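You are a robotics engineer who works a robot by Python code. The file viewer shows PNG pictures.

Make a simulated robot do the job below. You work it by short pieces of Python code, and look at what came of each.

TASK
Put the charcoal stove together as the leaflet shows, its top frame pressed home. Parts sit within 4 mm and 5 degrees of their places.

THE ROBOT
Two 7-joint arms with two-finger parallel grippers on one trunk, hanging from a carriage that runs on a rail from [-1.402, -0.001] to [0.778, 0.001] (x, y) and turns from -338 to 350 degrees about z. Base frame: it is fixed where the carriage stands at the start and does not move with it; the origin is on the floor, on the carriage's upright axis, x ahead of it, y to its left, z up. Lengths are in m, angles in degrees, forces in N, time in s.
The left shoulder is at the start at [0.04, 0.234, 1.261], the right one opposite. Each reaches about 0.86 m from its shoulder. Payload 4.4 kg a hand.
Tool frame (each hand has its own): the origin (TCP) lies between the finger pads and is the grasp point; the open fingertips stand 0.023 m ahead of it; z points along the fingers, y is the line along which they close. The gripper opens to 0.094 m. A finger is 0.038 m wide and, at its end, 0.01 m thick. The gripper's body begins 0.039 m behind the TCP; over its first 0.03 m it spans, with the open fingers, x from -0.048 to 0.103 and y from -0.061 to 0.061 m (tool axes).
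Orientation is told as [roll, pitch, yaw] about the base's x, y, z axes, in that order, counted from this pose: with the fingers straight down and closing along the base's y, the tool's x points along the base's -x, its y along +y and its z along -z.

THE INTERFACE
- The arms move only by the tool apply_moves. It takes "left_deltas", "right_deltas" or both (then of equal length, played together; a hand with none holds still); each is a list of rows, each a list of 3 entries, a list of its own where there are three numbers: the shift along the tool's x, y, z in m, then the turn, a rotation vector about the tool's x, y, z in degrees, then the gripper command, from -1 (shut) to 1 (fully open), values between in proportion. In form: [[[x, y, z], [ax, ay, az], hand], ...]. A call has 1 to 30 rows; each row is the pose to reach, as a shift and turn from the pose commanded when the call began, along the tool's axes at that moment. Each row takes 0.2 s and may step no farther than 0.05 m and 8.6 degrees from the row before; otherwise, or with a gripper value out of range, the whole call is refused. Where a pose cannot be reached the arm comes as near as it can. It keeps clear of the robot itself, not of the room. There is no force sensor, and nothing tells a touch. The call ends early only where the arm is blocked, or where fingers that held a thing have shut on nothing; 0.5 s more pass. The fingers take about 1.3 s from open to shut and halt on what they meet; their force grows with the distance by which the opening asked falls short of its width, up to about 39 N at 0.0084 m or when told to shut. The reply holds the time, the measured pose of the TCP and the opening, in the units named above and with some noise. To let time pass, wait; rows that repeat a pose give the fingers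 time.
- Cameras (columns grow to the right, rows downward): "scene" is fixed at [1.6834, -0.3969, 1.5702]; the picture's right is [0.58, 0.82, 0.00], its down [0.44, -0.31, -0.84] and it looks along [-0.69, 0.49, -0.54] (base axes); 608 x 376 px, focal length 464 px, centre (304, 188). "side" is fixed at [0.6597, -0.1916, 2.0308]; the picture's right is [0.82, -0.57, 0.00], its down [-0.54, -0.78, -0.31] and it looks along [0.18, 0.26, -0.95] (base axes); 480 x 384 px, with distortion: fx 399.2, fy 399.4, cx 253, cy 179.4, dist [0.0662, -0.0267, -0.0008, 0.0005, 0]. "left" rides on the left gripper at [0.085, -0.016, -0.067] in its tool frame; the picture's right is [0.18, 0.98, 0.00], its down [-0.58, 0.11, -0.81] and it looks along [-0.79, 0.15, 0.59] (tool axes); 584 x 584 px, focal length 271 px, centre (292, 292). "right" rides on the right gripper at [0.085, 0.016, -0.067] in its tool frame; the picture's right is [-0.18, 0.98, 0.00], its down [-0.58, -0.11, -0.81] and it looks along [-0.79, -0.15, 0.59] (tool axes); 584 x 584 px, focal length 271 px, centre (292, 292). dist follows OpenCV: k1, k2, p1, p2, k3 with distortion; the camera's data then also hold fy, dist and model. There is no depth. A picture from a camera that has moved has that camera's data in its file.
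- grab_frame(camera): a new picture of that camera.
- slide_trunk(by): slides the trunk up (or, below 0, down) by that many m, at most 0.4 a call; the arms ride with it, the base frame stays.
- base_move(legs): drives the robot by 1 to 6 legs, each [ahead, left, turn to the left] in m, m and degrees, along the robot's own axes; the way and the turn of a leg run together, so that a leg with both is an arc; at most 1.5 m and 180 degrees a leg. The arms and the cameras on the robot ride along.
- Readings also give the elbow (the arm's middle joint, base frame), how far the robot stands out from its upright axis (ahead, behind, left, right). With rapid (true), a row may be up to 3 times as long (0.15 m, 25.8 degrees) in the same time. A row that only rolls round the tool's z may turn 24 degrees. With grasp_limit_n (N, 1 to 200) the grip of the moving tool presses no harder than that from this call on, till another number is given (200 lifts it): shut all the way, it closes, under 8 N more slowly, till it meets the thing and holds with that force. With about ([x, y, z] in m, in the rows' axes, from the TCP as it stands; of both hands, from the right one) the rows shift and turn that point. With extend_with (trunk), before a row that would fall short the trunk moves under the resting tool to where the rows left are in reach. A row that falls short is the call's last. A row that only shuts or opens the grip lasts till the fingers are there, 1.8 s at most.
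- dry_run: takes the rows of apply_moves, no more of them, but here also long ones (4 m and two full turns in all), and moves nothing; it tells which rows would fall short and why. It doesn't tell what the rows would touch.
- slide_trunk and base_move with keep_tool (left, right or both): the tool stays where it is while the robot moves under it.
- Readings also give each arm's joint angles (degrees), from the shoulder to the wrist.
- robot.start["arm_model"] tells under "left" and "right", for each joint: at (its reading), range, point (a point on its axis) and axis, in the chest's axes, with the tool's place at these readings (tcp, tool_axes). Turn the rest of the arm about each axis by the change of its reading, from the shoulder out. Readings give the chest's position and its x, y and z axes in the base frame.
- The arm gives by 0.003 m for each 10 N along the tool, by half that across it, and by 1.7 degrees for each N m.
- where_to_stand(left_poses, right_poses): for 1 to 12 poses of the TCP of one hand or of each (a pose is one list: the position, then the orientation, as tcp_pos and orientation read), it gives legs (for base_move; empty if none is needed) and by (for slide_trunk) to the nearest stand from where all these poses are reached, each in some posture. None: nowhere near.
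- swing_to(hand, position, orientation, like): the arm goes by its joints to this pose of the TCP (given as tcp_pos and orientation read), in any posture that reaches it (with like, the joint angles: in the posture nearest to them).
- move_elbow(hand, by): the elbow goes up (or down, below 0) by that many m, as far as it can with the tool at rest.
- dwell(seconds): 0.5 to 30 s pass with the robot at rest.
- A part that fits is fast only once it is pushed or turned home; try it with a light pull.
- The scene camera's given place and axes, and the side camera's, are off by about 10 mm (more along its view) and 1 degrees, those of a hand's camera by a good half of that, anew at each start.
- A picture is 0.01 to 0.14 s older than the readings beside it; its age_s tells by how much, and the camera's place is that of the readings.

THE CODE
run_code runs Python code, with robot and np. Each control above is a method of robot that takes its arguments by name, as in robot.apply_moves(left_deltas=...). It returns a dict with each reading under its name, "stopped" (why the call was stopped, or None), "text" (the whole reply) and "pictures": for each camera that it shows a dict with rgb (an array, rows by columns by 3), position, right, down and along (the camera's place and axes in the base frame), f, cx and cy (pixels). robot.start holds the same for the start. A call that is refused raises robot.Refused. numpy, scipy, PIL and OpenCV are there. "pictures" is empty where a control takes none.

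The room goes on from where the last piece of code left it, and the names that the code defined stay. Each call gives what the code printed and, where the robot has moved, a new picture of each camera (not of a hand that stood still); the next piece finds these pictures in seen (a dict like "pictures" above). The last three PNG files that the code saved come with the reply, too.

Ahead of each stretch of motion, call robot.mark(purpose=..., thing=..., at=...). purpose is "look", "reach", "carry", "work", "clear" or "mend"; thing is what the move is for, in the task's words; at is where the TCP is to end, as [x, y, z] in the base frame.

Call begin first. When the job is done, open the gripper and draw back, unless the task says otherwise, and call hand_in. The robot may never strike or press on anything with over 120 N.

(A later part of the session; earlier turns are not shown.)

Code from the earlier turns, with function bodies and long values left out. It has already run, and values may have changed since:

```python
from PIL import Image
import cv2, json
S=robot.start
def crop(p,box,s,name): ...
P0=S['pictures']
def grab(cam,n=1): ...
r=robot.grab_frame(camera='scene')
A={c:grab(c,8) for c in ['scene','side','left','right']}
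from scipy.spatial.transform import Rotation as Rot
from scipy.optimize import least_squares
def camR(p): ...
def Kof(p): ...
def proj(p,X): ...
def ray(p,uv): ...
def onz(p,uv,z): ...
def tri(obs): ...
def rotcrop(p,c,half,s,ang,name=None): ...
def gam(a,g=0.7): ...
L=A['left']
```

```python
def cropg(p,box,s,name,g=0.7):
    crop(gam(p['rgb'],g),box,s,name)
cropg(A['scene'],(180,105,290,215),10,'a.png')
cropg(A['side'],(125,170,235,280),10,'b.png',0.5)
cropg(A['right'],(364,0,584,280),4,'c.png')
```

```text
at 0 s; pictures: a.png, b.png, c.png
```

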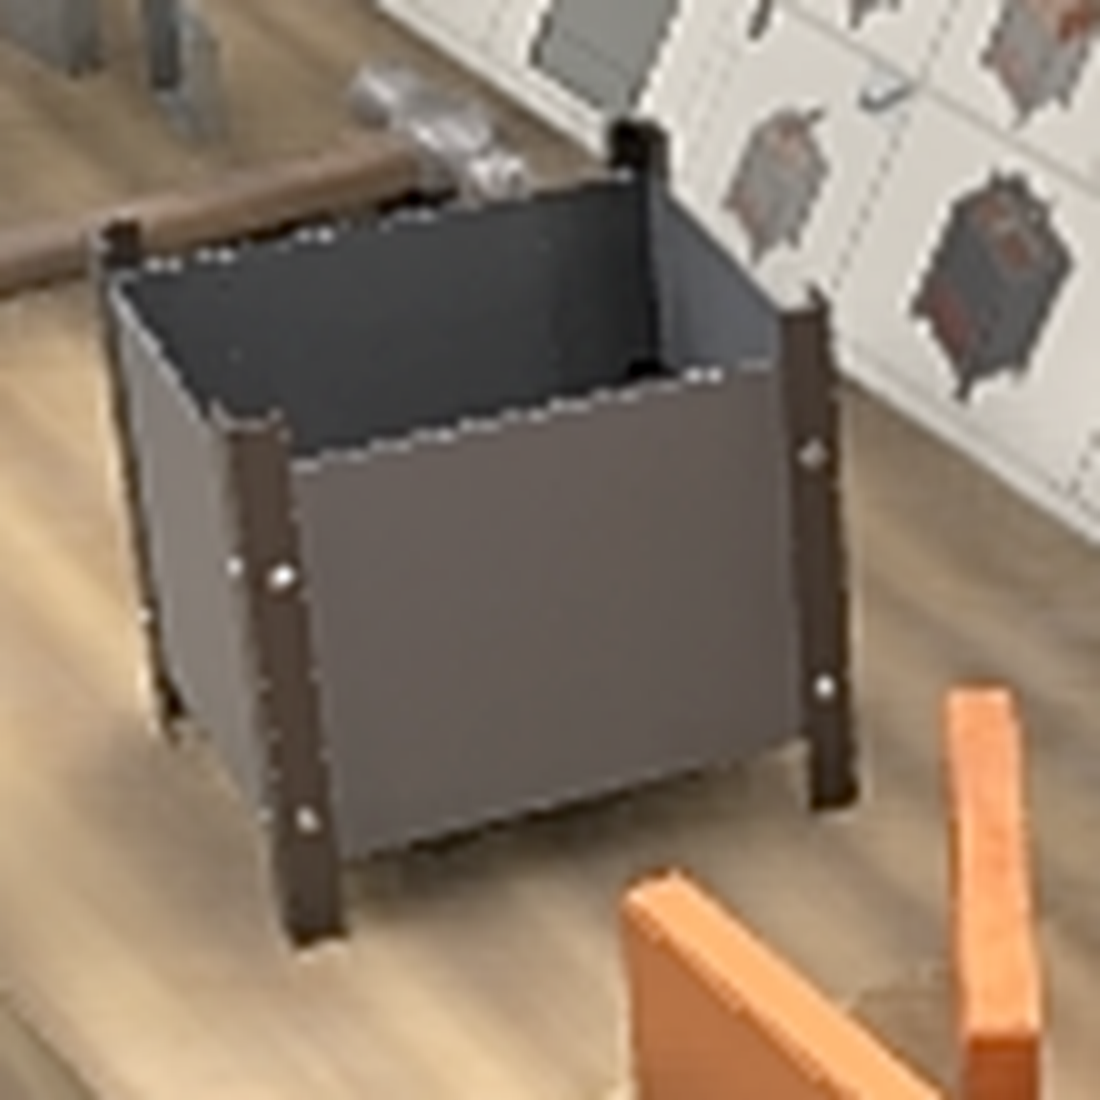

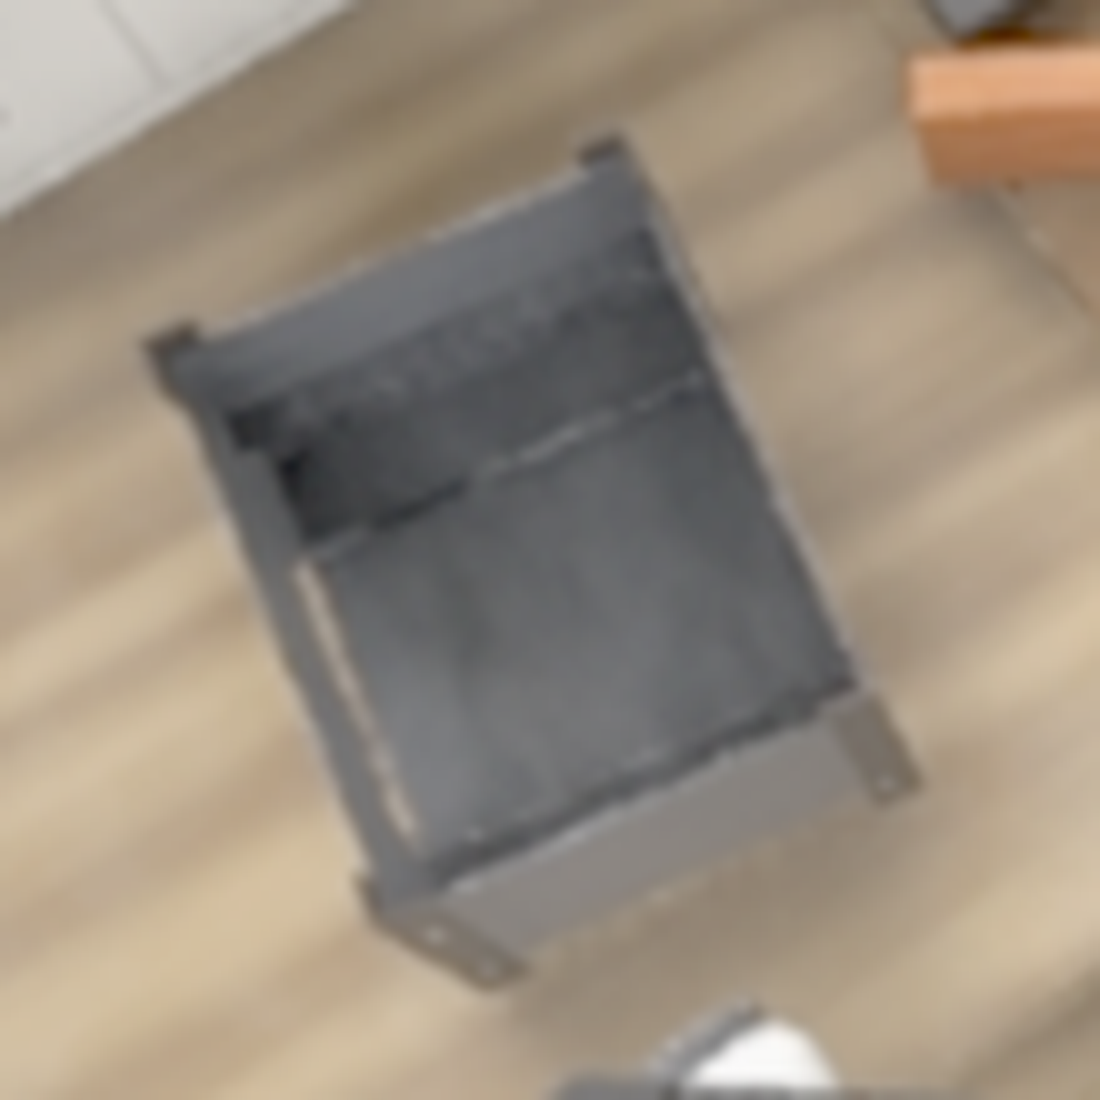

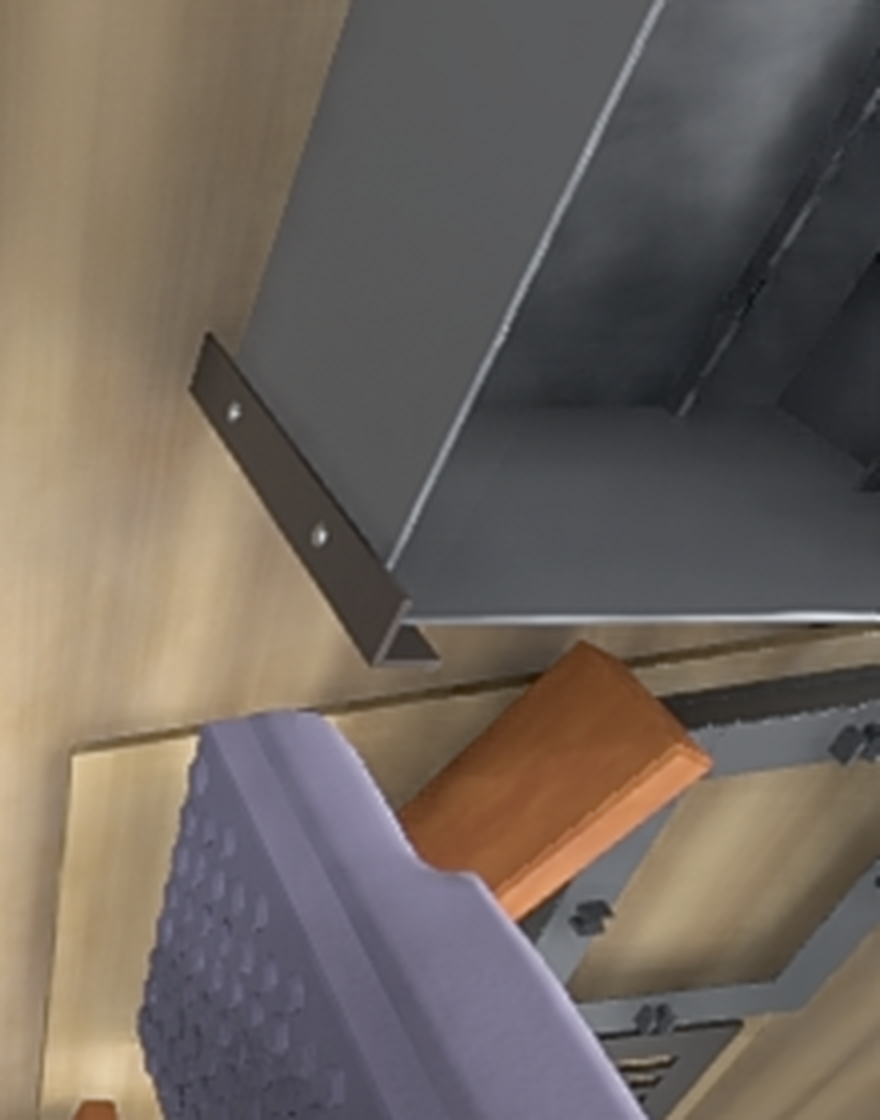

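```python
def C(x0,y0,s): return lambda u,v:np.array([x0+u/s,y0+v/s])
l=C(0,60,4); s1=C(180,105,10); d1=C(125,170,10); r1=C(364,0,4); s2=C(220,160,4.5); d2=C(180,45,6)
OBS={
'FNt':{'scene':s1(88,228),'side':d1(370,918)},
'FNb':{'left':l(342,58),'side':d1(482,992)},
'FFt':{'left':l(850,567),'scene':s1(655,118),'side':d1(143,340)},
'FFb':{'left':l(935,270)},
'BNt':{'left':l(210,793),'scene':s1(228,430),'side':d1(868,695),'right':r1(373,666)},
'BNb':{'scene':s1(295,950),'side':d1(922,785),'right':r1(190,388)},
'BFt':{'left':l(806,900),'scene':s1(828,305),'side':d1(620,132)},
'BFb':{'scene':s1(860,803)},
'matNL':{'scene':s2(8,282),'side':d2(457,1120),'right':r1(73,752)},
'matNR':{'scene':s2(638,918),'side':d2(1259,558)},
'matFR':{'scene':s2(1193,537),'side':d2(836,84)},
'frNL':{'scene':s2(320,143),'side':d2(243,768),'left':l(908,826)},
'frFL':{'scene':s2(502,68),'side':d2(98,565),'left':l(1194,853)},
'frFR':{'scene':s2(688,190),'side':d2(360,388),'left':l(1143,1031)},
'frNR':{'scene':s2(500,280),'side':d2(515,590),'left':l(915,1013)},
'grNL':{'scene':s2(550,318),'side':d2(546,555)},
'grFL':{'scene':s2(717,236),'side':d2(409,383)},
'grFR':{'scene':s2(928,375),'side':d2(640,235),'left':l(1103,1135)},
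'grNR':{'scene':s2(757,472),'side':d2(779,402),'left':l(937,1125)},
'lfBR':{'scene':np.array([317,177.5]),'side':np.array([187,153.]),'left':l(1177,755)},
'lfTR':{'scene':np.array([361,81.7]),'side':np.array([141.6,70])},
'panBL':{'scene':s2(950,469),'side':d2(848,234)},
'panBR':{'scene':s2(877,598),'side':d2(993,314)},
'panFL':{'scene':s2(1208,586),'side':d2(954,86)},
'panFR':{'scene':s2(1153,733),'side':d2(1096,162)},
'knob':{'scene':s2(1212,697),'side':d2(1034,115)},
'L1a':{'scene':s2(248,65),'side':d2(217,820)},
'L1b':{'scene':s2(274,63),'side':d2(217,786),'right':r1(712,765)},
'L1c':{'scene':s2(288,217),'side':d2(543,769)},
'L1d':{'scene':s2(255,220),'side':d2(545,802)},
'L2a':{'scene':s2(100,155),'side':d2(415,977)},
'L2b':{'scene':s2(124,144),'side':d2(396,947)},
'L2c':{'scene':s2(286,287),'side':d2(666,769)},
'L2d':{'scene':s2(260,298),'side':d2(684,796)},
'S1a':{'scene':s2(253,366),'side':d2(802,797)},
'S1b':{'scene':s2(286,360),'side':d2(787,766)},
'S1c':{'scene':s2(354,474),'side':d2(958,704)},
'S1d':{'scene':s2(319,482),'side':d2(971,735)},
'S2a':{'scene':s2(461,368),'side':d2(797,604)},
'S2b':{'scene':s2(618,310),'side':d2(700,460)},
'S2c':{'scene':s2(638,326),'side':d2(731,444)},
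'S2d':{'scene':s2(480,384),'side':d2(826,588)},
'b1a':{'scene':s2(618,456),'side':d2(812,506)},
'b1b':{'scene':s2(888,671),'side':d2(1061,340)},
'b2a':{'scene':s2(553,524),'side':d2(897,568)},
'b2b':{'scene':s2(771,709),'side':d2(1108,430)},
'dra':{'scene':s2(474,546),'side':d2(990,630)},
'drb':{'scene':s2(655,708),'side':d2(1180,499)},
}
for k,o in OBS.items():
    if len(o)>1:
        X,e=tri([(A[c],uv) for c,uv in o.items()]); print(k,X,dict(zip(o,[tuple(x) for x in np.array(e).tolist()])))
cropg(A['scene'],(70,10,180,120),9,'a.png')
cropg(A['scene'],(195,0,305,90),9,'b.png')
```

```text
FNt [0.5408 0.0284 1.0187] {'scene': (2.9, -1.0), 'side': (0.9, 2.6)}
FNb [0.5494 0.0386 0.8704] {'left': (-0.6, -0.9), 'side': (1.6, -3.7)}
FFt [0.5723 0.195  1.0222] {'left': (-1.0, -0.8), 'scene': (4.2, -1.5), 'side': (0.7, -0.3)}
BNt [0.6799 0.0141 1.0187] {'left': (-2.4, -3.0), 'scene': (6.1, -0.8), 'side': (1.3, -2.5), 'right': (0.1, 1.0)}
BNb [0.6753 0.0106 0.8625] {'scene': (3.7, -2.4), 'side': (0.3, -0.1), 'right': (-1.9, -0.6)}
BFt [0.7019 0.1738 1.0195] {'left': (-1.6, -1.1), 'scene': (4.0, -1.4), 'side': (0.1, -0.1)}
matNL [ 0.7945 -0.0158  0.8657] {'scene': (2.7, -1.4), 'side': (0.1, 0.5), 'right': (-1.6, -0.4)}
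matNR [ 1.3135 -0.0108  0.865 ] {'scene': (-0.1, 0.1), 'side': (-0.1, -0.2)}
matFR [1.308  0.344  0.8688] {'scene': (0.1, -0.1), 'side': (0.0, 0.2)}
frNL [0.8085 0.187  0.8913] {'scene': (2.6, -1.6), 'side': (0.9, 0.3), 'left': (-1.2, -1.3)}
frFL [0.8054 0.3235 0.8917] {'scene': (1.3, -0.6), 'side': (-0.2, 0.6), 'left': (-0.5, -0.3)}
frFR [0.9738 0.3273 0.8915] {'scene': (1.3, -0.8), 'side': (0.3, 1.3), 'left': (-0.3, -0.3)}
frNR [0.9768 0.189  0.8896] {'scene': (1.9, -1.3), 'side': (0.5, 0.3), 'left': (-1.3, -1.4)}
grNL [1.0039 0.1995 0.8732] {'scene': (0.8, -0.4), 'side': (0.2, 1.1)}
grFL [1.0019 0.3234 0.8754] {'scene': (0.6, -0.4), 'side': (0.1, 0.9)}
grFR [1.157 0.327 0.875] {'scene': (0.5, -0.1), 'side': (-0.3, 0.5), 'left': (-0.4, 0.0)}
grNR [1.1592 0.2032 0.8746] {'scene': (0.7, -0.4), 'side': (-0.1, 0.0), 'left': (-0.8, -0.6)}
lfBR [0.7614 0.3071 0.871 ] {'scene': (1.8, -1.5), 'side': (1.0, 0.9), 'left': (-0.4, -0.8)}
lfTR [0.7619 0.455  1.1292] {'scene': (2.3, -1.5), 'side': (0.2, 2.5)}
panBL [1.2348 0.2486 0.9075] {'scene': (0.2, -0.1), 'side': (0.1, 0.4)}
panBR [1.2692 0.166  0.901 ] {'scene': (0.7, -0.4), 'side': (0.2, 1.3)}
panFL [1.3456 0.2944 0.8954] {'scene': (-0.1, 0.1), 'side': (-0.0, -0.2)}
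panFR [1.3814 0.2128 0.8877] {'scene': (0.3, -0.2), 'side': (0.1, 0.6)}
knob [1.379  0.2592 0.8776] {'scene': (0.3, -0.2), 'side': (0.1, 0.6)}
L1a [0.7746 0.1551 0.9368] {'scene': (1.3, -0.6), 'side': (0.4, 1.5)}
L1b [0.7841 0.1694 0.9417] {'scene': (1.9, -1.8), 'side': (0.3, 1.0), 'right': (-0.6, -0.4)}
L1c [0.9183 0.0877 0.9361] {'scene': (0.8, -0.4), 'side': (0.3, 1.1)}
L1d [0.9093 0.0732 0.9351] {'scene': (1.0, -0.4), 'side': (0.4, 1.3)}
L2a [0.8084 0.0371 0.9359] {'scene': (1.3, -0.5), 'side': (0.5, 1.5)}
L2b [0.8088 0.0529 0.9377] {'scene': (1.6, -0.6), 'side': (0.6, 1.8)}
L2c [0.9674 0.0541 0.9347] {'scene': (0.8, -0.3), 'side': (0.3, 1.0)}
L2d [0.9667 0.0387 0.9339] {'scene': (0.7, -0.3), 'side': (0.3, 0.9)}
S1a [1.0123 0.0055 0.936 ] {'scene': (0.6, -0.2), 'side': (0.2, 0.8)}
S1b [1.0163 0.022  0.9347] {'scene': (0.7, -0.3), 'side': (0.3, 1.0)}
S1c [1.1033 0.0005 0.9368] {'scene': (0.4, -0.2), 'side': (0.2, 0.6)}
S1d [ 1.0986 -0.0152  0.9367] {'scene': (0.3, -0.1), 'side': (0.1, 0.5)}
S2a [1.0712 0.0858 0.9364] {'scene': (0.7, -0.3), 'side': (0.2, 1.0)}
S2b [1.0795 0.1768 0.9359] {'scene': (0.6, -0.3), 'side': (0.2, 0.8)}
S2c [1.0968 0.1744 0.938 ] {'scene': (0.5, -0.3), 'side': (0.2, 0.8)}
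S2d [1.0875 0.0843 0.9382] {'scene': (0.6, -0.3), 'side': (0.2, 0.9)}
b1a [1.1277 0.1376 0.8948] {'scene': (0.2, -0.1), 'side': (0.1, 0.4)}
b1b [1.2967 0.142  0.8928] {'scene': (-0.4, 0.2), 'side': (-0.1, -0.7)}
b2a [1.1432 0.0851 0.8912] {'scene': (0.3, -0.2), 'side': (0.1, 0.5)}
b2b [1.2829 0.0867 0.8926] {'scene': (-0.3, 0.2), 'side': (-0.1, -0.6)}
dra [1.1519 0.0296 0.9142] {'scene': (-0.4, 0.2), 'side': (-0.2, -0.6)}
drb [1.2721 0.0291 0.9205] {'scene': (-0.3, 0.2), 'side': (-0.1, -0.6)}
at 0 s; pictures: a.png, b.png
```

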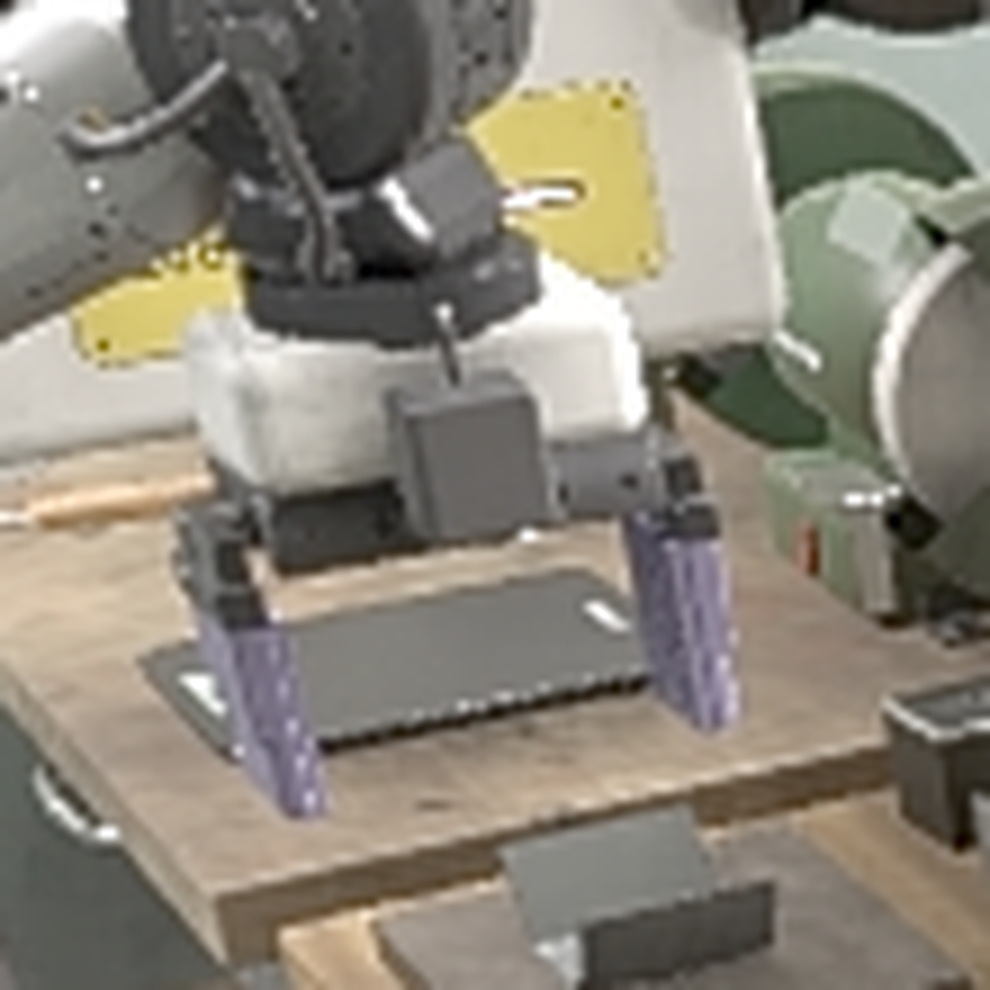

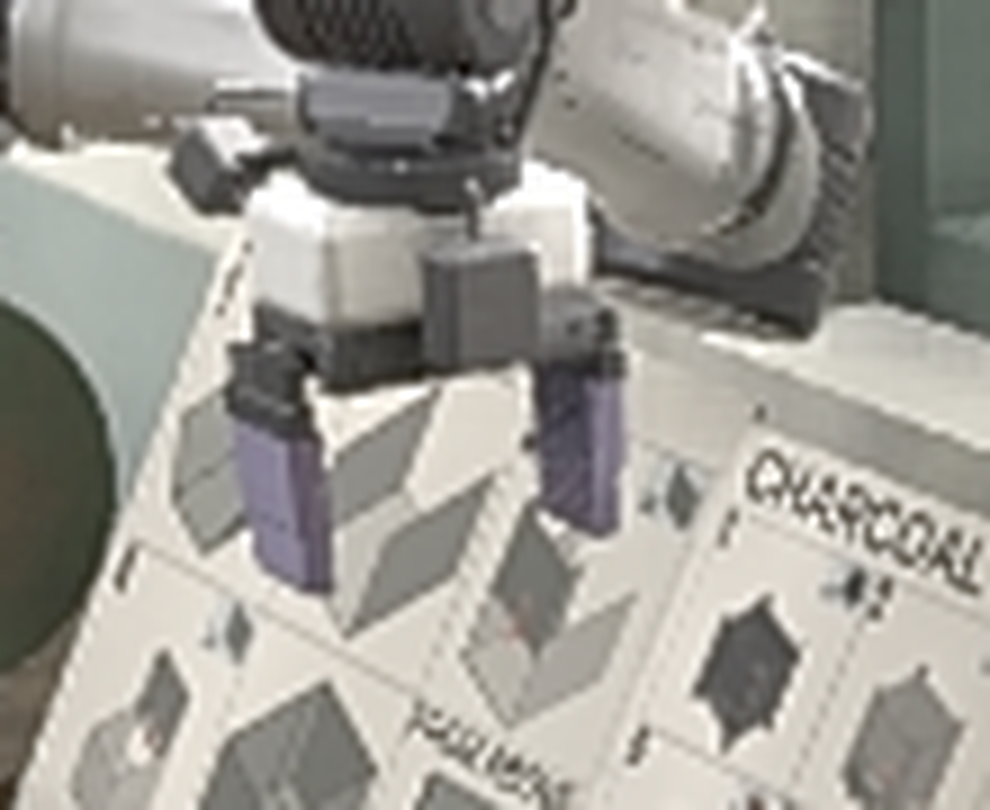

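```python
from PIL import ImageDraw
R0=np.diag([-1.,1,-1])
def Rori(o): return Rot.from_euler('xyz',o,degrees=True).as_matrix()@R0
def oriR(R): return Rot.from_matrix(R@R0.T).as_euler('xyz',degrees=True)
def pose(r,h): return np.array(r[h+'_tcp_pos'],float),Rori(r[h+'_orientation'])
def view(p,box,s,name=None,segs=(),pts=(),g=0.7,col=(0,255,0)):
    im=Image.fromarray(gam(p['rgb'],g)).crop(box); im=im.resize((int(im.width*s),int(im.height*s)),Image.BICUBIC)
    d=ImageDraw.Draw(im)
    for a,b in segs:
        X=np.linspace(a,b,8)
        if ((X-p['position'])@p['along']).min()<0.01: continue
        q=(proj(p,X)-box[:2])*s; d.line([tuple(x) for x in q],fill=col,width=1)
    for X in pts:
        u,v=(proj(p,X)[0]-box[:2])*s; d.ellipse([u-3,v-3,u+3,v+3],outline=(255,255,0))
    if name: im.save(name)
    return im
def boxsegs(lo,hi,t=np.zeros(3),R=np.eye(3)):
    out=[]
    c=lambda i,j,k:t+R@np.array([(lo,hi)[i][0],(lo,hi)[j][1],(lo,hi)[k][2]])
    for a in (0,1):
        for b in (0,1):
            out+=[(c(0,a,b),c(1,a,b)),(c(a,0,b),c(a,1,b)),(c(a,b,0),c(a,b,1))]
    return out
def fingers(t,R,gap):
    return boxsegs([-.019,gap/2,-.023],[.019,gap/2+.01,.023],t,R)+boxsegs([-.019,-gap/2-.01,-.023],[.019,-gap/2,.023],t,R)
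for h,n in (('left','a.png'),('right','b.png')):
    t,R=pose(S,h); p=S['pictures'][h]
    print(h,R.T@(p['position']-t),'\n',R.T@camR(p))
    p=A[h]; print(h,R.T@(p['position']-t),'\n',R.T@camR(p))
    view(A[h],(0,150,584,500),3,n,segs=fingers(t,R,0.094))
for i in range(4):
    r=robot.grab_frame(camera='left'); p=r['pictures']['left']; print(r.keys(),p['position'],p['along'])
```

```text
left [ 0.0858 -0.0163 -0.0666] 
 [[ 0.1837 -0.5822 -0.792 ]
 [ 0.983   0.1079  0.1488]
 [-0.0012 -0.8058  0.5922]]
left [ 0.0858 -0.0163 -0.0666] 
 [[ 0.1837 -0.5822 -0.792 ]
 [ 0.983   0.1079  0.1488]
 [-0.0012 -0.8058  0.5922]]
right [ 0.0853  0.0157 -0.0669] 
 [[-0.1841 -0.5816 -0.7923]
 [ 0.9829 -0.1096 -0.1479]
 [-0.0008 -0.806   0.5919]]
right [ 0.0853  0.0157 -0.0669] 
 [[-0.1841 -0.5816 -0.7923]
 [ 0.9829 -0.1096 -0.1479]
 [-0.0008 -0.806   0.5919]]
dict_keys(['stopped', 'text', 'taken', 'pictures']) [0.4148 0.2384 1.2309] [ 0.792   0.1488 -0.5922]
dict_keys(['stopped', 'text', 'taken', 'pictures']) [0.4148 0.2384 1.2309] [ 0.792   0.1488 -0.5922]
dict_keys(['stopped', 'text', 'taken', 'pictures']) [0.4148 0.2384 1.2309] [ 0.792   0.1488 -0.5922]
dict_keys(['stopped', 'text', 'taken', 'pictures']) [0.4148 0.2384 1.2309] [ 0.792   0.1488 -0.5922]
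at 0 s; pictures: a.png, b.png
```

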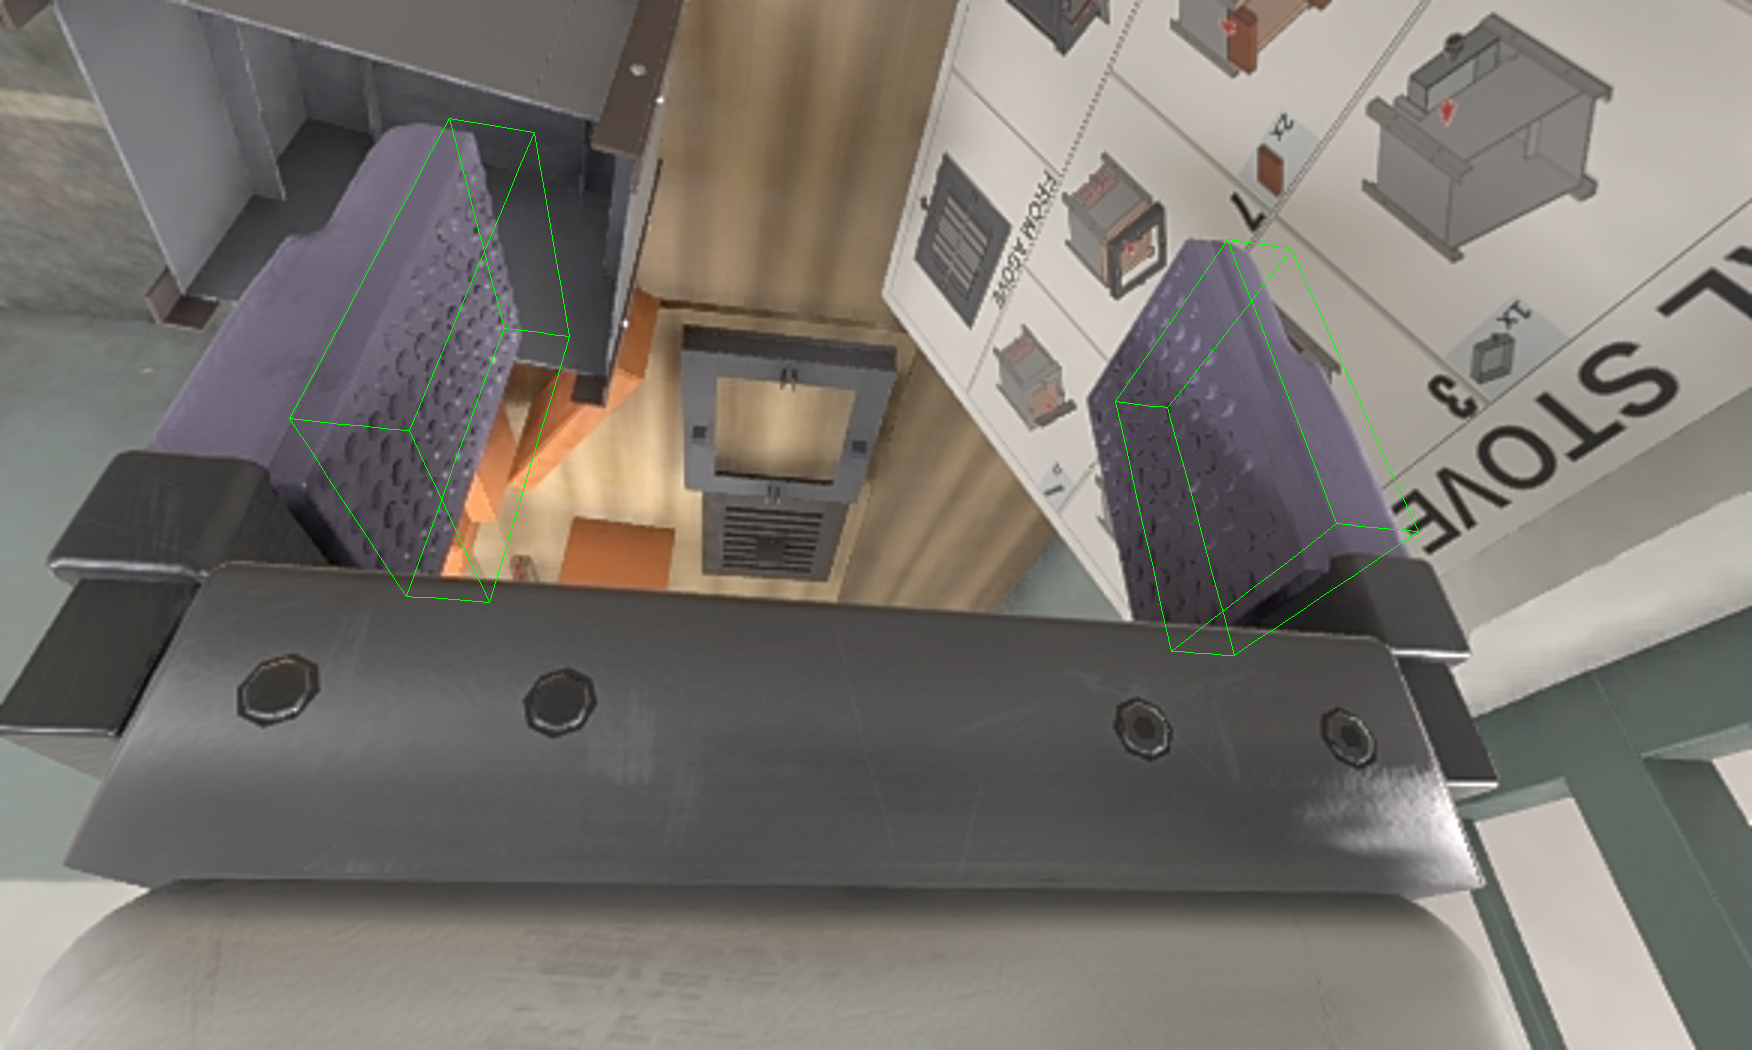

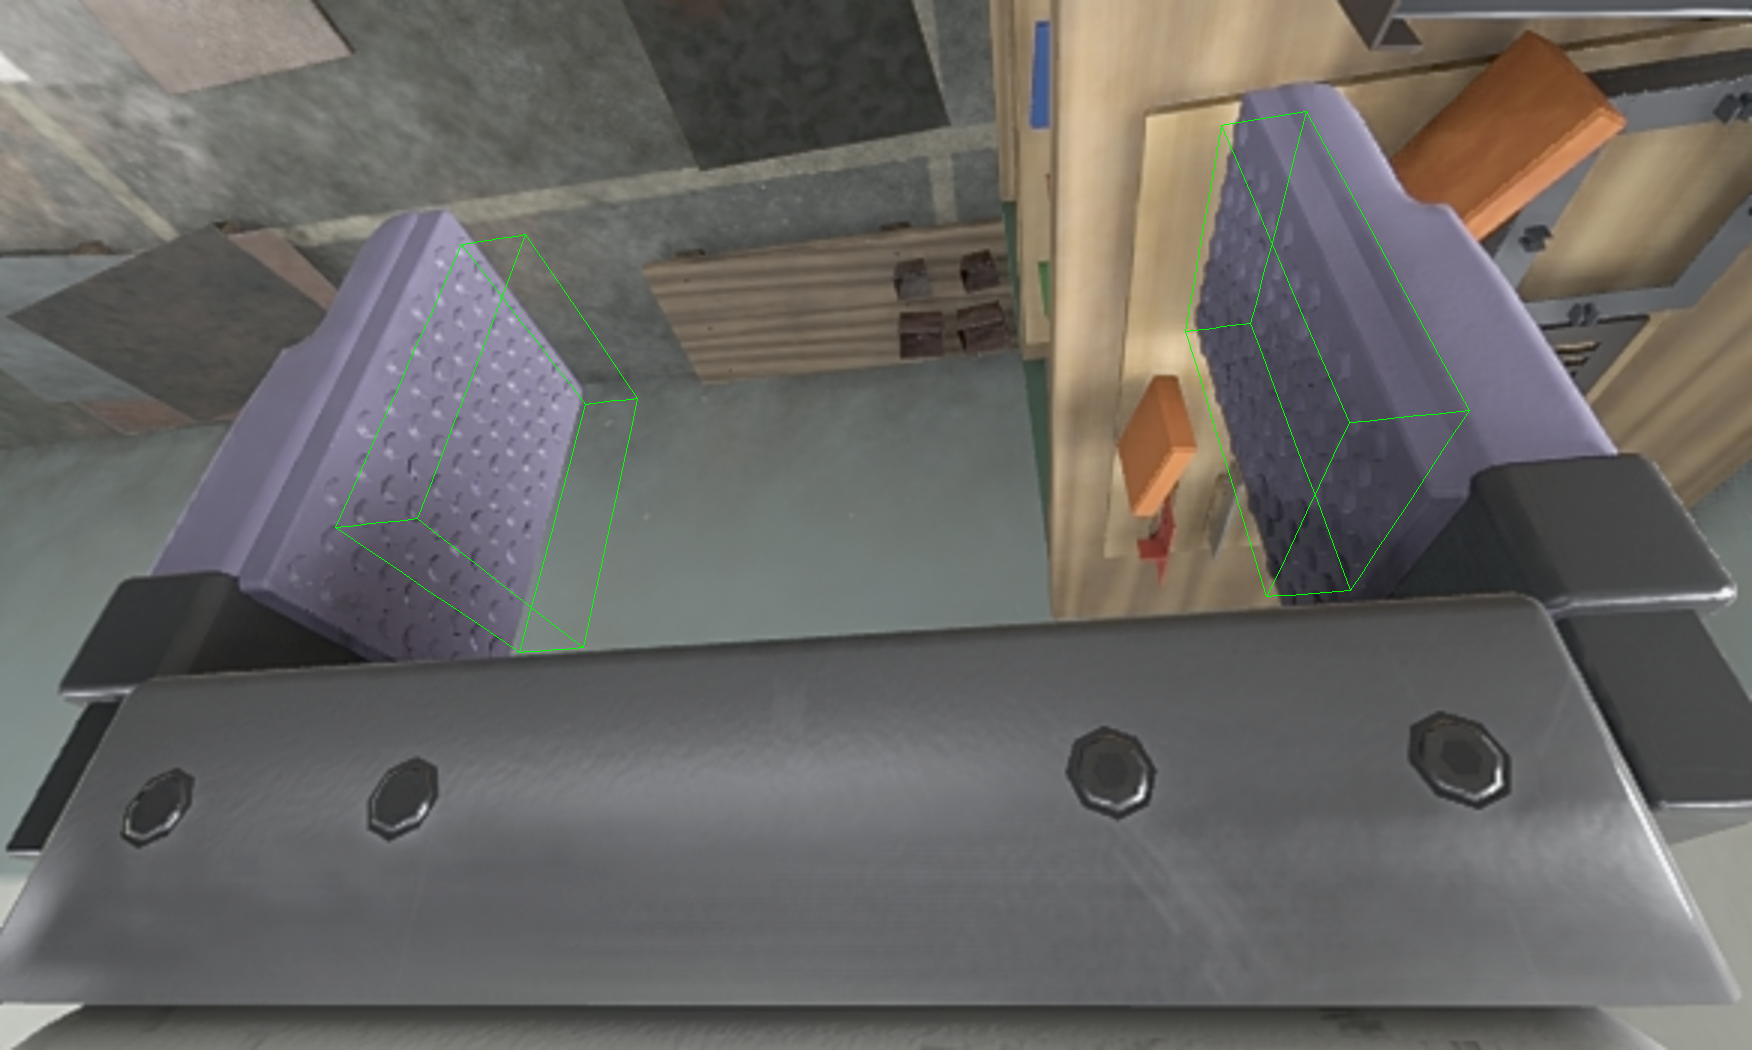

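```python
def tile(ims,name,cols=2):
    w=max(i.width for i in ims);h=max(i.height for i in ims); rows=-(-len(ims)//cols)
    o=Image.new('RGB',(w*cols,h*rows))
    for k,i in enumerate(ims): o.paste(i,((k%cols)*w,(k//cols)*h))
    o.save(name)
tile([view(A['left'],(80,180,200,360),6),view(A['left'],(350,200,470,380),6)],'a.png')
tile([view(A['right'],(75,200,195,380),6),view(A['right'],(385,170,505,350),6)],'b.png')
```

```text
at 0 s; pictures: a.png, b.png
```

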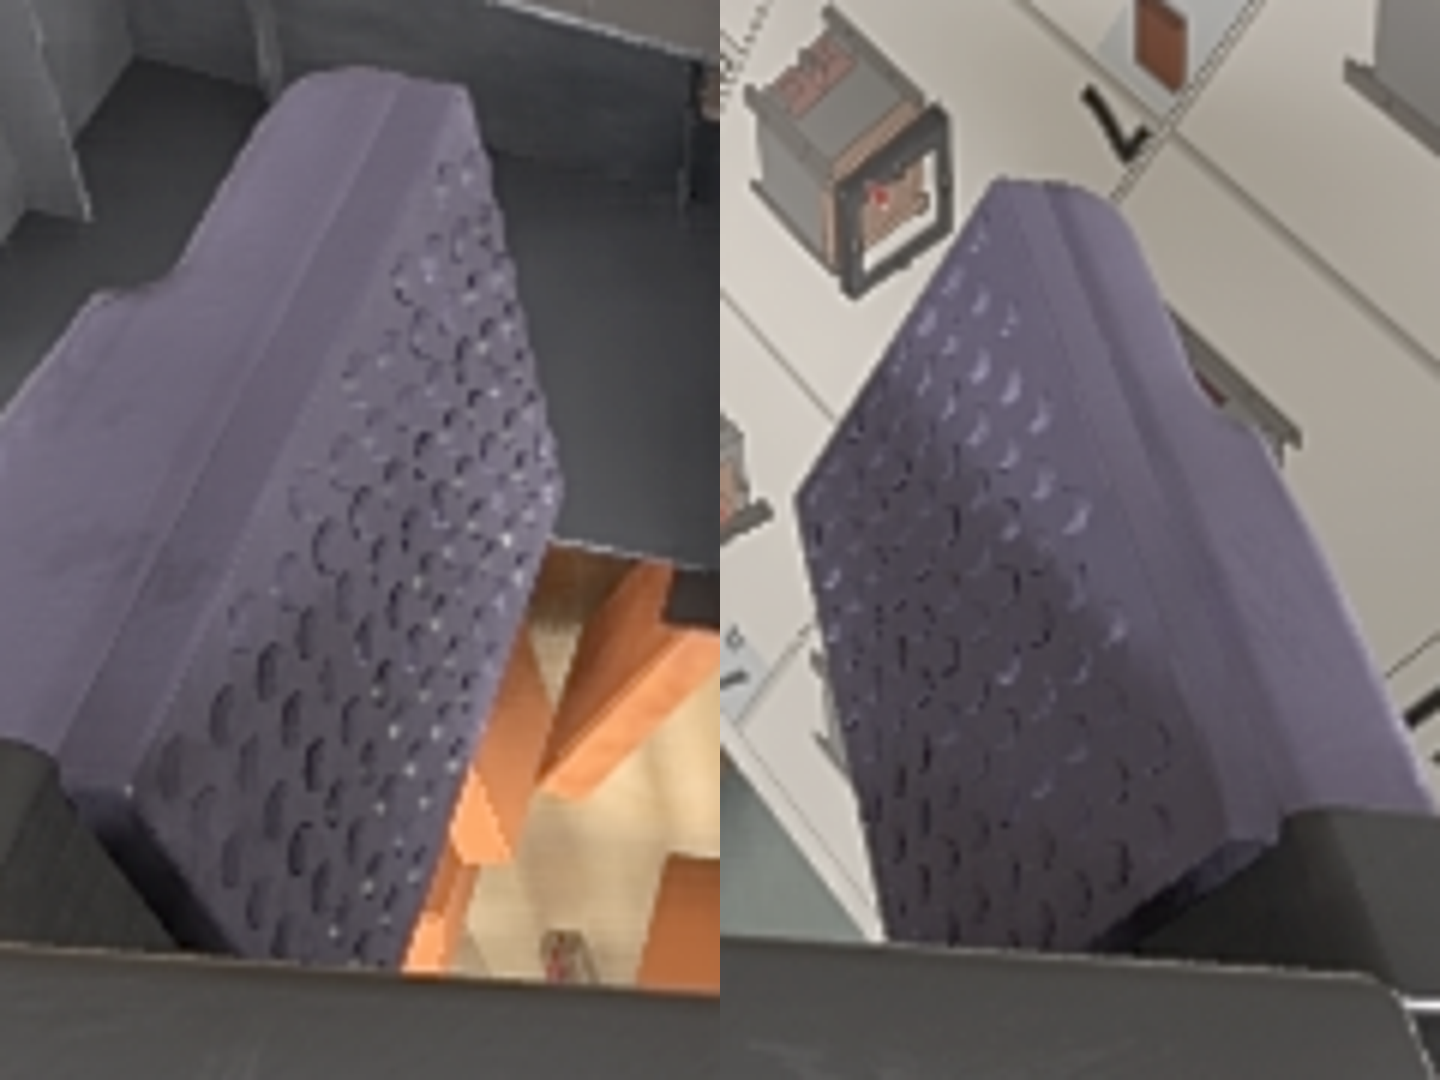

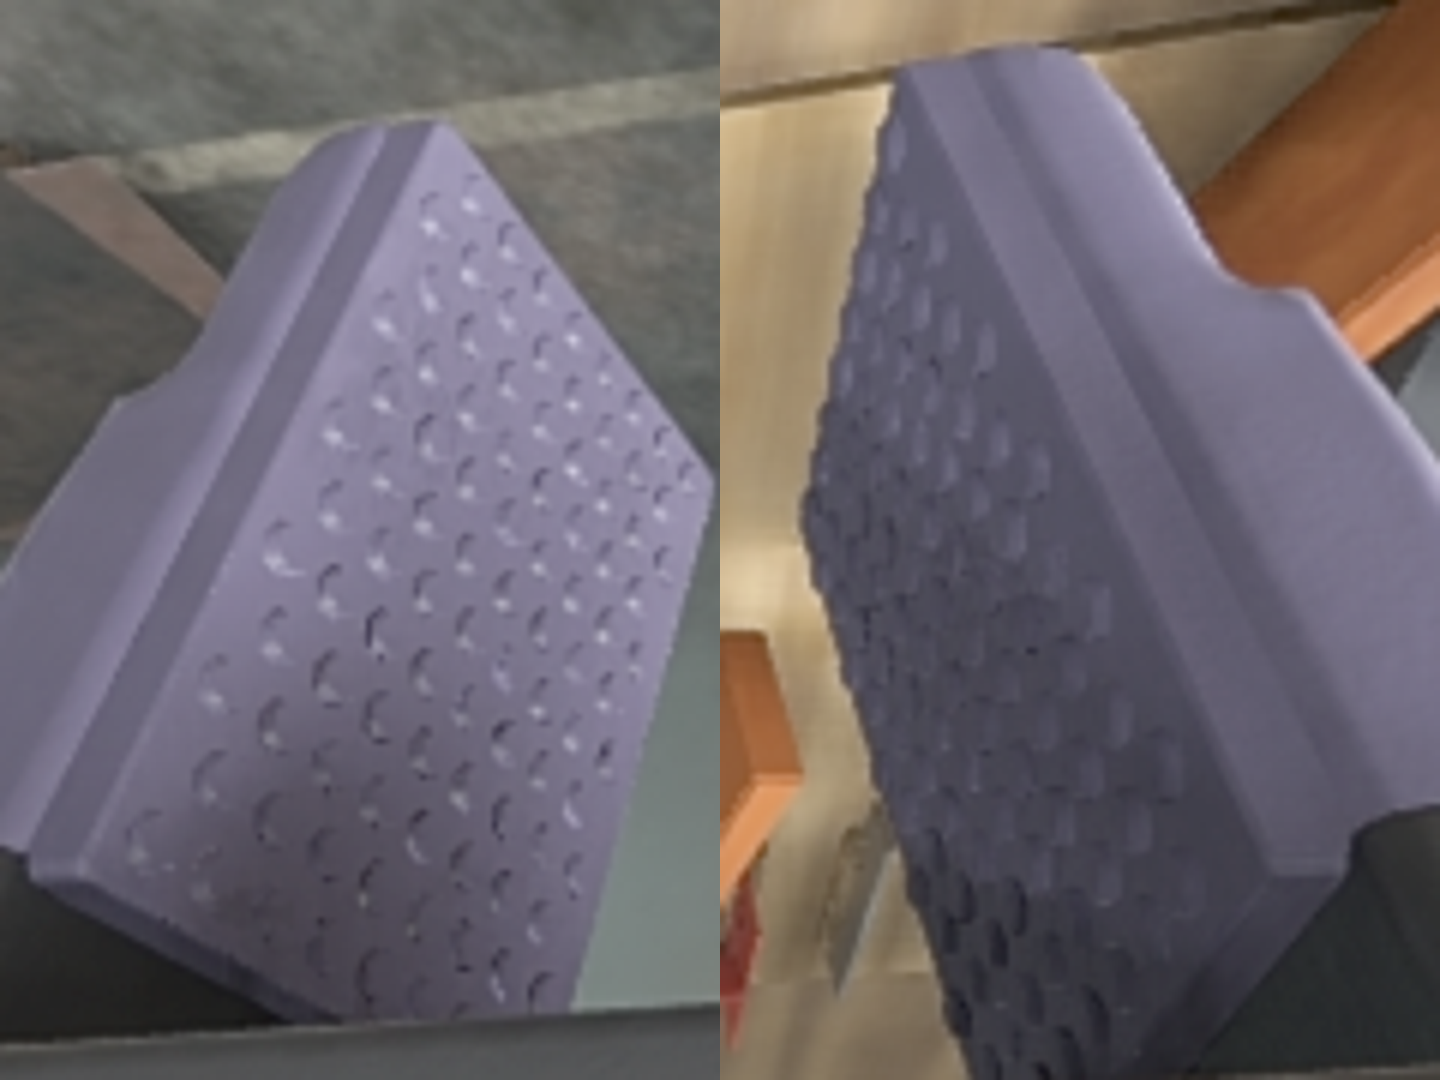

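```python
import scipy.sparse as sp
def Rz(a): return Rot.from_euler('z',a,degrees=True).as_matrix()
def Ry(a): return Rot.from_euler('y',a,degrees=True).as_matrix()
def Rx(a): return Rot.from_euler('x',a,degrees=True).as_matrix()
def rz(a):
    a=np.radians(a);c,s=np.cos(a),np.sin(a); return np.array([[c,-s,0],[s,c,0],[0,0,1.]])
def nom(sg):
    al=np.array([-0.792,0.1484*sg,0.5921]); al/=np.linalg.norm(al)
    ri=np.array([0.1484*sg,0.792,0]); ri/=np.linalg.norm(ri)
    return np.array([0.0851,-0.016*sg,-0.067]),np.array([ri,np.cross(al,ri),al]).T
NOM={'left':nom(1),'right':nom(-1)}
def toolof(p,h):
    t,R=NOM[h]; Rt=camR(p)@R.T; return np.array(p['position'])-Rt@t,Rt
V={};PRI={}
def var(k,v,s=None):
    V[k]=np.atleast_1d(np.array(v,float)); PRI[k]=(V[k].copy(),np.ones(len(V[k]))*(s if s is not None else 1e3))
for c in ('scene','side'): var('c_'+c,np.zeros(6),np.array([.008,.008,.015,.8,.8,.8]))
for c in ('left','right'): var('c_'+c,np.zeros(6),np.array([.004,.004,.008,.5,.5,.5]))
IM={}
def addim(k,p,cam):
    q=dict(p); q['cam']=cam; q['R']=camR(p)
    if cam in NOM:
        q['tool']=toolof(p,cam); var('i_'+k,np.zeros(6),np.array([.0003]*3+[.04]*3))
    IM[k]=q
def corr(p,cam,V_=None,k=None):
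    V_=V_ or V
    d=V_['c_'+cam]
    if k is not None and 'i_'+k in V_: d=d+V_['i_'+k]
    R=p['R'] if 'R' in p else camR(p); q=dict(p)
    q['position']=p['position']+R@d[:3]; R=R@cv2.Rodrigues(np.radians(d[3:]))[0]
    q['right'],q['down'],q['along']=R.T; q['R']=R; q['ok']=True
    return q
def camR(p):
    if 'R' in p: return p['R']
    M=np.array([p['right'],p['down'],p['along']],float).T
    u,s,v=np.linalg.svd(M); return u@v
def cam(k,V_=None): return corr(IM[k],IM[k]['cam'],V_,k)
PT=[] # (image, fn(V)->X, uv, sigma, tag)
LN=[] # (image, fn(V)->(A,B), uvs, sigma, tag)
def ob(k,fn,uv,s=0.6,tag=''): PT.append((k,fn,np.array(uv,float),s,tag))
class Rec(dict):
    def __getitem__(s,k): s.used.add(k); return dict.__getitem__(s,k)
def res1(o,V_,cams,line):
    k,fn,uv,s,tag=o
    if k not in cams: cams[k]=cam(k,V_)
    p=cams[k]
    if not line: return (proj(p,fn(V_))[0]-uv)/s
    a,b=fn(V_); R=p['R']; n=np.cross((a-p['position'])@R,(b-p['position'])@R); n=n/np.hypot(n[0],n[1])
    return (uv@n[:2]+n[2])*p['f']/s   # uv normalised
def solve(free=None,iters=8,verbose=True,thr=2.5):
    allo=[(o,False) for o in PT]+[(o,True) for o in LN]
    deps=[]
    for o,li in allo:
        R_=Rec(V);R_.used=set(); o[1](R_); deps.append(R_.used|{'c_'+IM[o[0]]['cam'],'i_'+o[0]})
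    keys=[k for k in V if (free is None or k in free)]
    use=[i for i,d in enumerate(deps) if d&set(keys)]
    allo=[allo[i] for i in use]; deps=[deps[i] for i in use]
    off=np.cumsum([0]+[len(V[k]) for k in keys])
    for it in range(iters):
        cams={}; r=[res1(o,V,cams,li) for o,li in allo]; ro=np.cumsum([0]+[len(x) for x in r])
        J=np.zeros((ro[-1],off[-1]))
        for ki,k in enumerate(keys):
            idx=[i for i,d in enumerate(deps) if k in d]
            for j in range(len(V[k])):
                W=dict(V);W[k]=V[k].copy();W[k][j]+=1e-6
                c2={} if k[:2] in('c_','i_') else cams
                for i in idx: J[ro[i]:ro[i+1],off[ki]+j]=(res1(allo[i][0],W,c2,allo[i][1])-r[i])/1e-6
        rr=np.concatenate(r); w=np.ones(len(rr)) if it==0 and iters>6 else 1/np.sqrt(1+(rr/1.5)**2)
        ps=np.concatenate([PRI[k][1] for k in keys]); pr=np.concatenate([(V[k]-PRI[k][0]) for k in keys])/ps
        H=J.T@(J*w[:,None])+np.diag(1/ps**2); dx=-np.linalg.solve(H,J.T@(w*rr)+pr/ps)
        for ki,k in enumerate(keys): V[k]=V[k]+dx[off[ki]:off[ki+1]]
    sd=np.sqrt(np.diag(np.linalg.inv(H)))
    for ki,k in enumerate(keys): SD[k]=sd[off[ki]:off[ki+1]]
    if verbose:
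        print('rms',np.sqrt(np.mean(rr**2)).round(2),len(rr))
        for (o,li),x in zip(allo,r):
            if np.abs(x).max()>thr: print('  big',o[0],o[4],np.round(x*o[3],1))
SD={}
def show(*ks):
    for k in ks: print(k,V[k],'+-',SD.get(k))
for c in A: addim(c+'0',A[c],c)
var('fing',[.0185,.0003,.0228,-.027],np.array([.0006,.0004,.0005,.01]))
var('screw',[.03,.045,.025,-.045],.02)
def fpt(k,sg,which,gap):
    t,R=IM[k]['tool']
    def fn(V):
        w,e,z,zr=V['fing']; y=sg*(gap/2+e)
        return t+R@np.array({'n':[w,y,z],'f':[-w,y,z],'r':[w,y,zr]}[which])
    return fn
def spt(k,i):
    t,R=IM[k]['tool']
    def fn(V):
        x,a,b,z=V['screw']; return t+R@np.array([x,[-a,-b,b,a][i],z])
    return fn
for k,sg,c,pts in [('left0',-1,C(80,180,6),[(466,85),(563,495),(130,795)]),('left0',1,C(350,200,6),[(280,177),(76,497),(512,840)]),
                   ('right0',-1,C(75,200,6),[(443,120),(716,480),(85,872)]),('right0',1,C(385,170,6),[(180,66),(83,530),(558,872)])]:
    for w,uv in zip('nfr',pts): ob(k,fpt(k,sg,w,.094),c(*uv),.7,'fing'+w)
c=C(0,150,3)
for k,pts in [('left0',[(278,690),(560,703),(1143,728),(1349,737)]),('right0',[(157,808),(403,798),(1111,772),(1459,759)])]:
    for i,uv in enumerate(pts): ob(k,spt(k,i),c(*uv),.6,'screw')
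# fingertips in the scene camera
ca=C(70,10,9); cb=C(195,0,9)
ob('scene0',fpt('right0',-1,'f',.094),ca(328,817),.8,'sf'); ob('scene0',fpt('right0',1,'f',.094),ca(703,735),.8,'sf')
ob('scene0',fpt('left0',-1,'f',.094),cb(333,594),.8,'sf'); ob('scene0',fpt('left0',1,'f',.094),cb(592,540),.8,'sf'); ob('scene0',fpt('left0',1,'n',.094),cb(540,510),.8,'sf')
# body: centre x,y,yaw ; half depth, half width, height
var('zb',[.862],.02); var('zm',[.004],.003)
var('body',[.62,.10,-8]); var('bdim',[.066,.082,.155])
def bw(V,x,y,z): b=V['body']; return np.array([b[0],b[1],V['zb'][0]])+rz(b[2])@np.array([x,y,z])
def post(n):
    sx=-1 if n[0]=='F' else 1; sy=-1 if n[1]=='N' else 1
    return lambda V:bw(V,sx*V['bdim'][0],sy*V['bdim'][1],V['bdim'][2]*(n[2]=='t'))
def ow(V,k,x,y,z): b=V[k]; return np.array([b[0],b[1],V['zb'][0]+V['zm'][0]])+rz(b[2])@np.array([x,y,z])
def corner(k,dk,sx,sy,sz=1): return lambda V:ow(V,k,sx*V[dk][0],sy*V[dk][1],sz*V[dk][2])
var('fr',[.89,.255,0]);var('frd',[.085,.069,.02]);var('gr',[1.08,.26,0]);var('grd',[.078,.062,.004],np.array([1,1,.002]));var('mat',[1.05,.165,0]);var('matd',[.26,.18,0],np.array([1,1,1e-5]))
var('L1',[.846,.12,-31]);var('L2',[.888,.045,0]);var('S1',[1.057,.003,-14]);var('S2',[1.084,.13,85]);var('brd',[.078,.045,.008,.07])
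def brc(k,sx,sy,sz=1): return lambda V:ow(V,k,sx*V['brd'][0 if k[0]=='L' else 1],sy*V['brd'][2],sz*V['brd'][3])
for n,o in OBS.items():
    if n[:2] in('FN','FF','BN','BF'): fn=post(n)
    elif n[:-2] in('fr','gr','mat'): fn=corner(n[:-2],n[:-2]+'d',-1 if n[-1]=='L' else 1,-1 if n[-2]=='N' else 1)
    elif n[:2] in('L1','L2','S1'): fn=brc(n[:2],*{'a':(-1,-1),'b':(-1,1),'c':(1,1),'d':(1,-1)}[n[2]])
    elif n[:2]=='S2': fn=brc('S2',*{'a':(-1,1),'b':(1,1),'c':(1,-1),'d':(-1,-1)}[n[2]])
    else:
        var('p_'+n,tri([(A[c],uv) for c,uv in o.items()])[0]); fn=(lambda n:lambda V:V['p_'+n])(n)
    for c,uv in o.items(): ob(c+'0',fn,uv,.6,n)
solve()
show(*[k for k in V if k[:2]!='i_'])
```

```text
rms 0.53 266
c_scene [ 0.0064  0.0083 -0.0004 -0.0961  0.6714  0.4909] +- [0.0045 0.0034 0.0043 0.1524 0.189  0.1205]
c_side [ 0.0036 -0.0056  0.0133  0.1576  0.1728 -0.3668] +- [0.0048 0.0045 0.0033 0.2192 0.2383 0.1612]
c_left [ 0.0055 -0.0003  0.0013  0.1911  0.22    0.5597] +- [0.0004 0.0006 0.0009 0.1209 0.1205 0.0904]
c_right [ 0.0025 -0.0007  0.0129 -0.2803  0.6373 -0.6726] +- [0.0004 0.0006 0.0008 0.1494 0.1294 0.0852]
fing [ 0.0185  0.0005  0.0227 -0.0283] +- [0.0002 0.0003 0.0005 0.0006]
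screw [ 0.0264  0.0388  0.0213 -0.0479] +- [0.0004 0.0004 0.0002 0.0007]
zb [0.8496] +- [0.0015]
zm [0.0067] +- [0.0013]
body [ 0.6343  0.1089 -9.1283] +- [0.0008 0.0004 0.201 ]
bdim [0.068  0.0828 0.1594] +- [0.0004 0.0003 0.001 ]
fr [0.9047 0.2669 0.8519] +- [0.0016 0.0011 0.2985]
frd [0.085  0.0701 0.0218] +- [0.0007 0.0005 0.0012]
gr [1.0955 0.274  0.7263] +- [0.0021 0.0016 0.3823]
grd [0.0778 0.0627 0.0063] +- [0.0007 0.0006 0.0011]
mat [1.0659 0.1732 0.5913] +- [0.002  0.0016 0.1985]
matd [ 0.2598  0.1795 -0.    ] +- [0.0012 0.0011 0.    ]
L1 [  0.8608   0.1315 -31.323 ] +- [0.0015 0.001  0.4337]
L2 [0.9023 0.0556 0.0832] +- [0.0016 0.0011 0.4579]
S1 [  1.0714   0.0126 -13.9547] +- [0.0021 0.0013 0.683 ]
S2 [ 1.0981  0.1402 83.8933] +- [0.0021 0.0015 0.8213]
brd [0.0793 0.045  0.0082 0.0711] +- [0.0005 0.0005 0.0003 0.0011]
p_lfBR [0.7741 0.319  0.8554] +- [0.0017 0.0013 0.002 ]
p_lfTR [0.7752 0.4694 1.1146] +- [0.002  0.0025 0.0023]
p_panBL [1.2498 0.2594 0.8956] +- [0.0028 0.0026 0.0026]
p_panBR [1.2835 0.1754 0.8897] +- [0.0029 0.0024 0.0026]
p_panFL [1.3614 0.3056 0.8822] +- [0.0031 0.0029 0.0027]
p_panFR [1.3966 0.2225 0.8753] +- [0.0032 0.0028 0.0028]
p_knob [1.3946 0.2696 0.8645] +- [0.0032 0.0029 0.0028]
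p_b1a [1.1422 0.1473 0.8849] +- [0.0026 0.0021 0.0025]
p_b1b [1.3113 0.1511 0.8824] +- [0.003  0.0024 0.0026]
p_b2a [1.1574 0.0943 0.8821] +- [0.0026 0.002  0.0025]
p_b2b [1.2972 0.0952 0.883 ] +- [0.0029 0.0023 0.0026]
p_dra [1.1662 0.0385 0.9062] +- [0.0027 0.002  0.0024]
p_drb [1.286  0.0372 0.9118] +- [0.0029 0.0022 0.0024]
at 0 s; pictures: none, as the robot has not moved
```

```python
view(cam('left0'),(60,65,150,135),14,'a.png',g=.55)
view(cam('left0'),(170,110,250,215),12,'b.png',g=.55)
view(cam('left0'),(0,125,130,275),8,'c.png',g=.5)
```

```text
at 0 s; pictures: a.png, b.png, c.png
```

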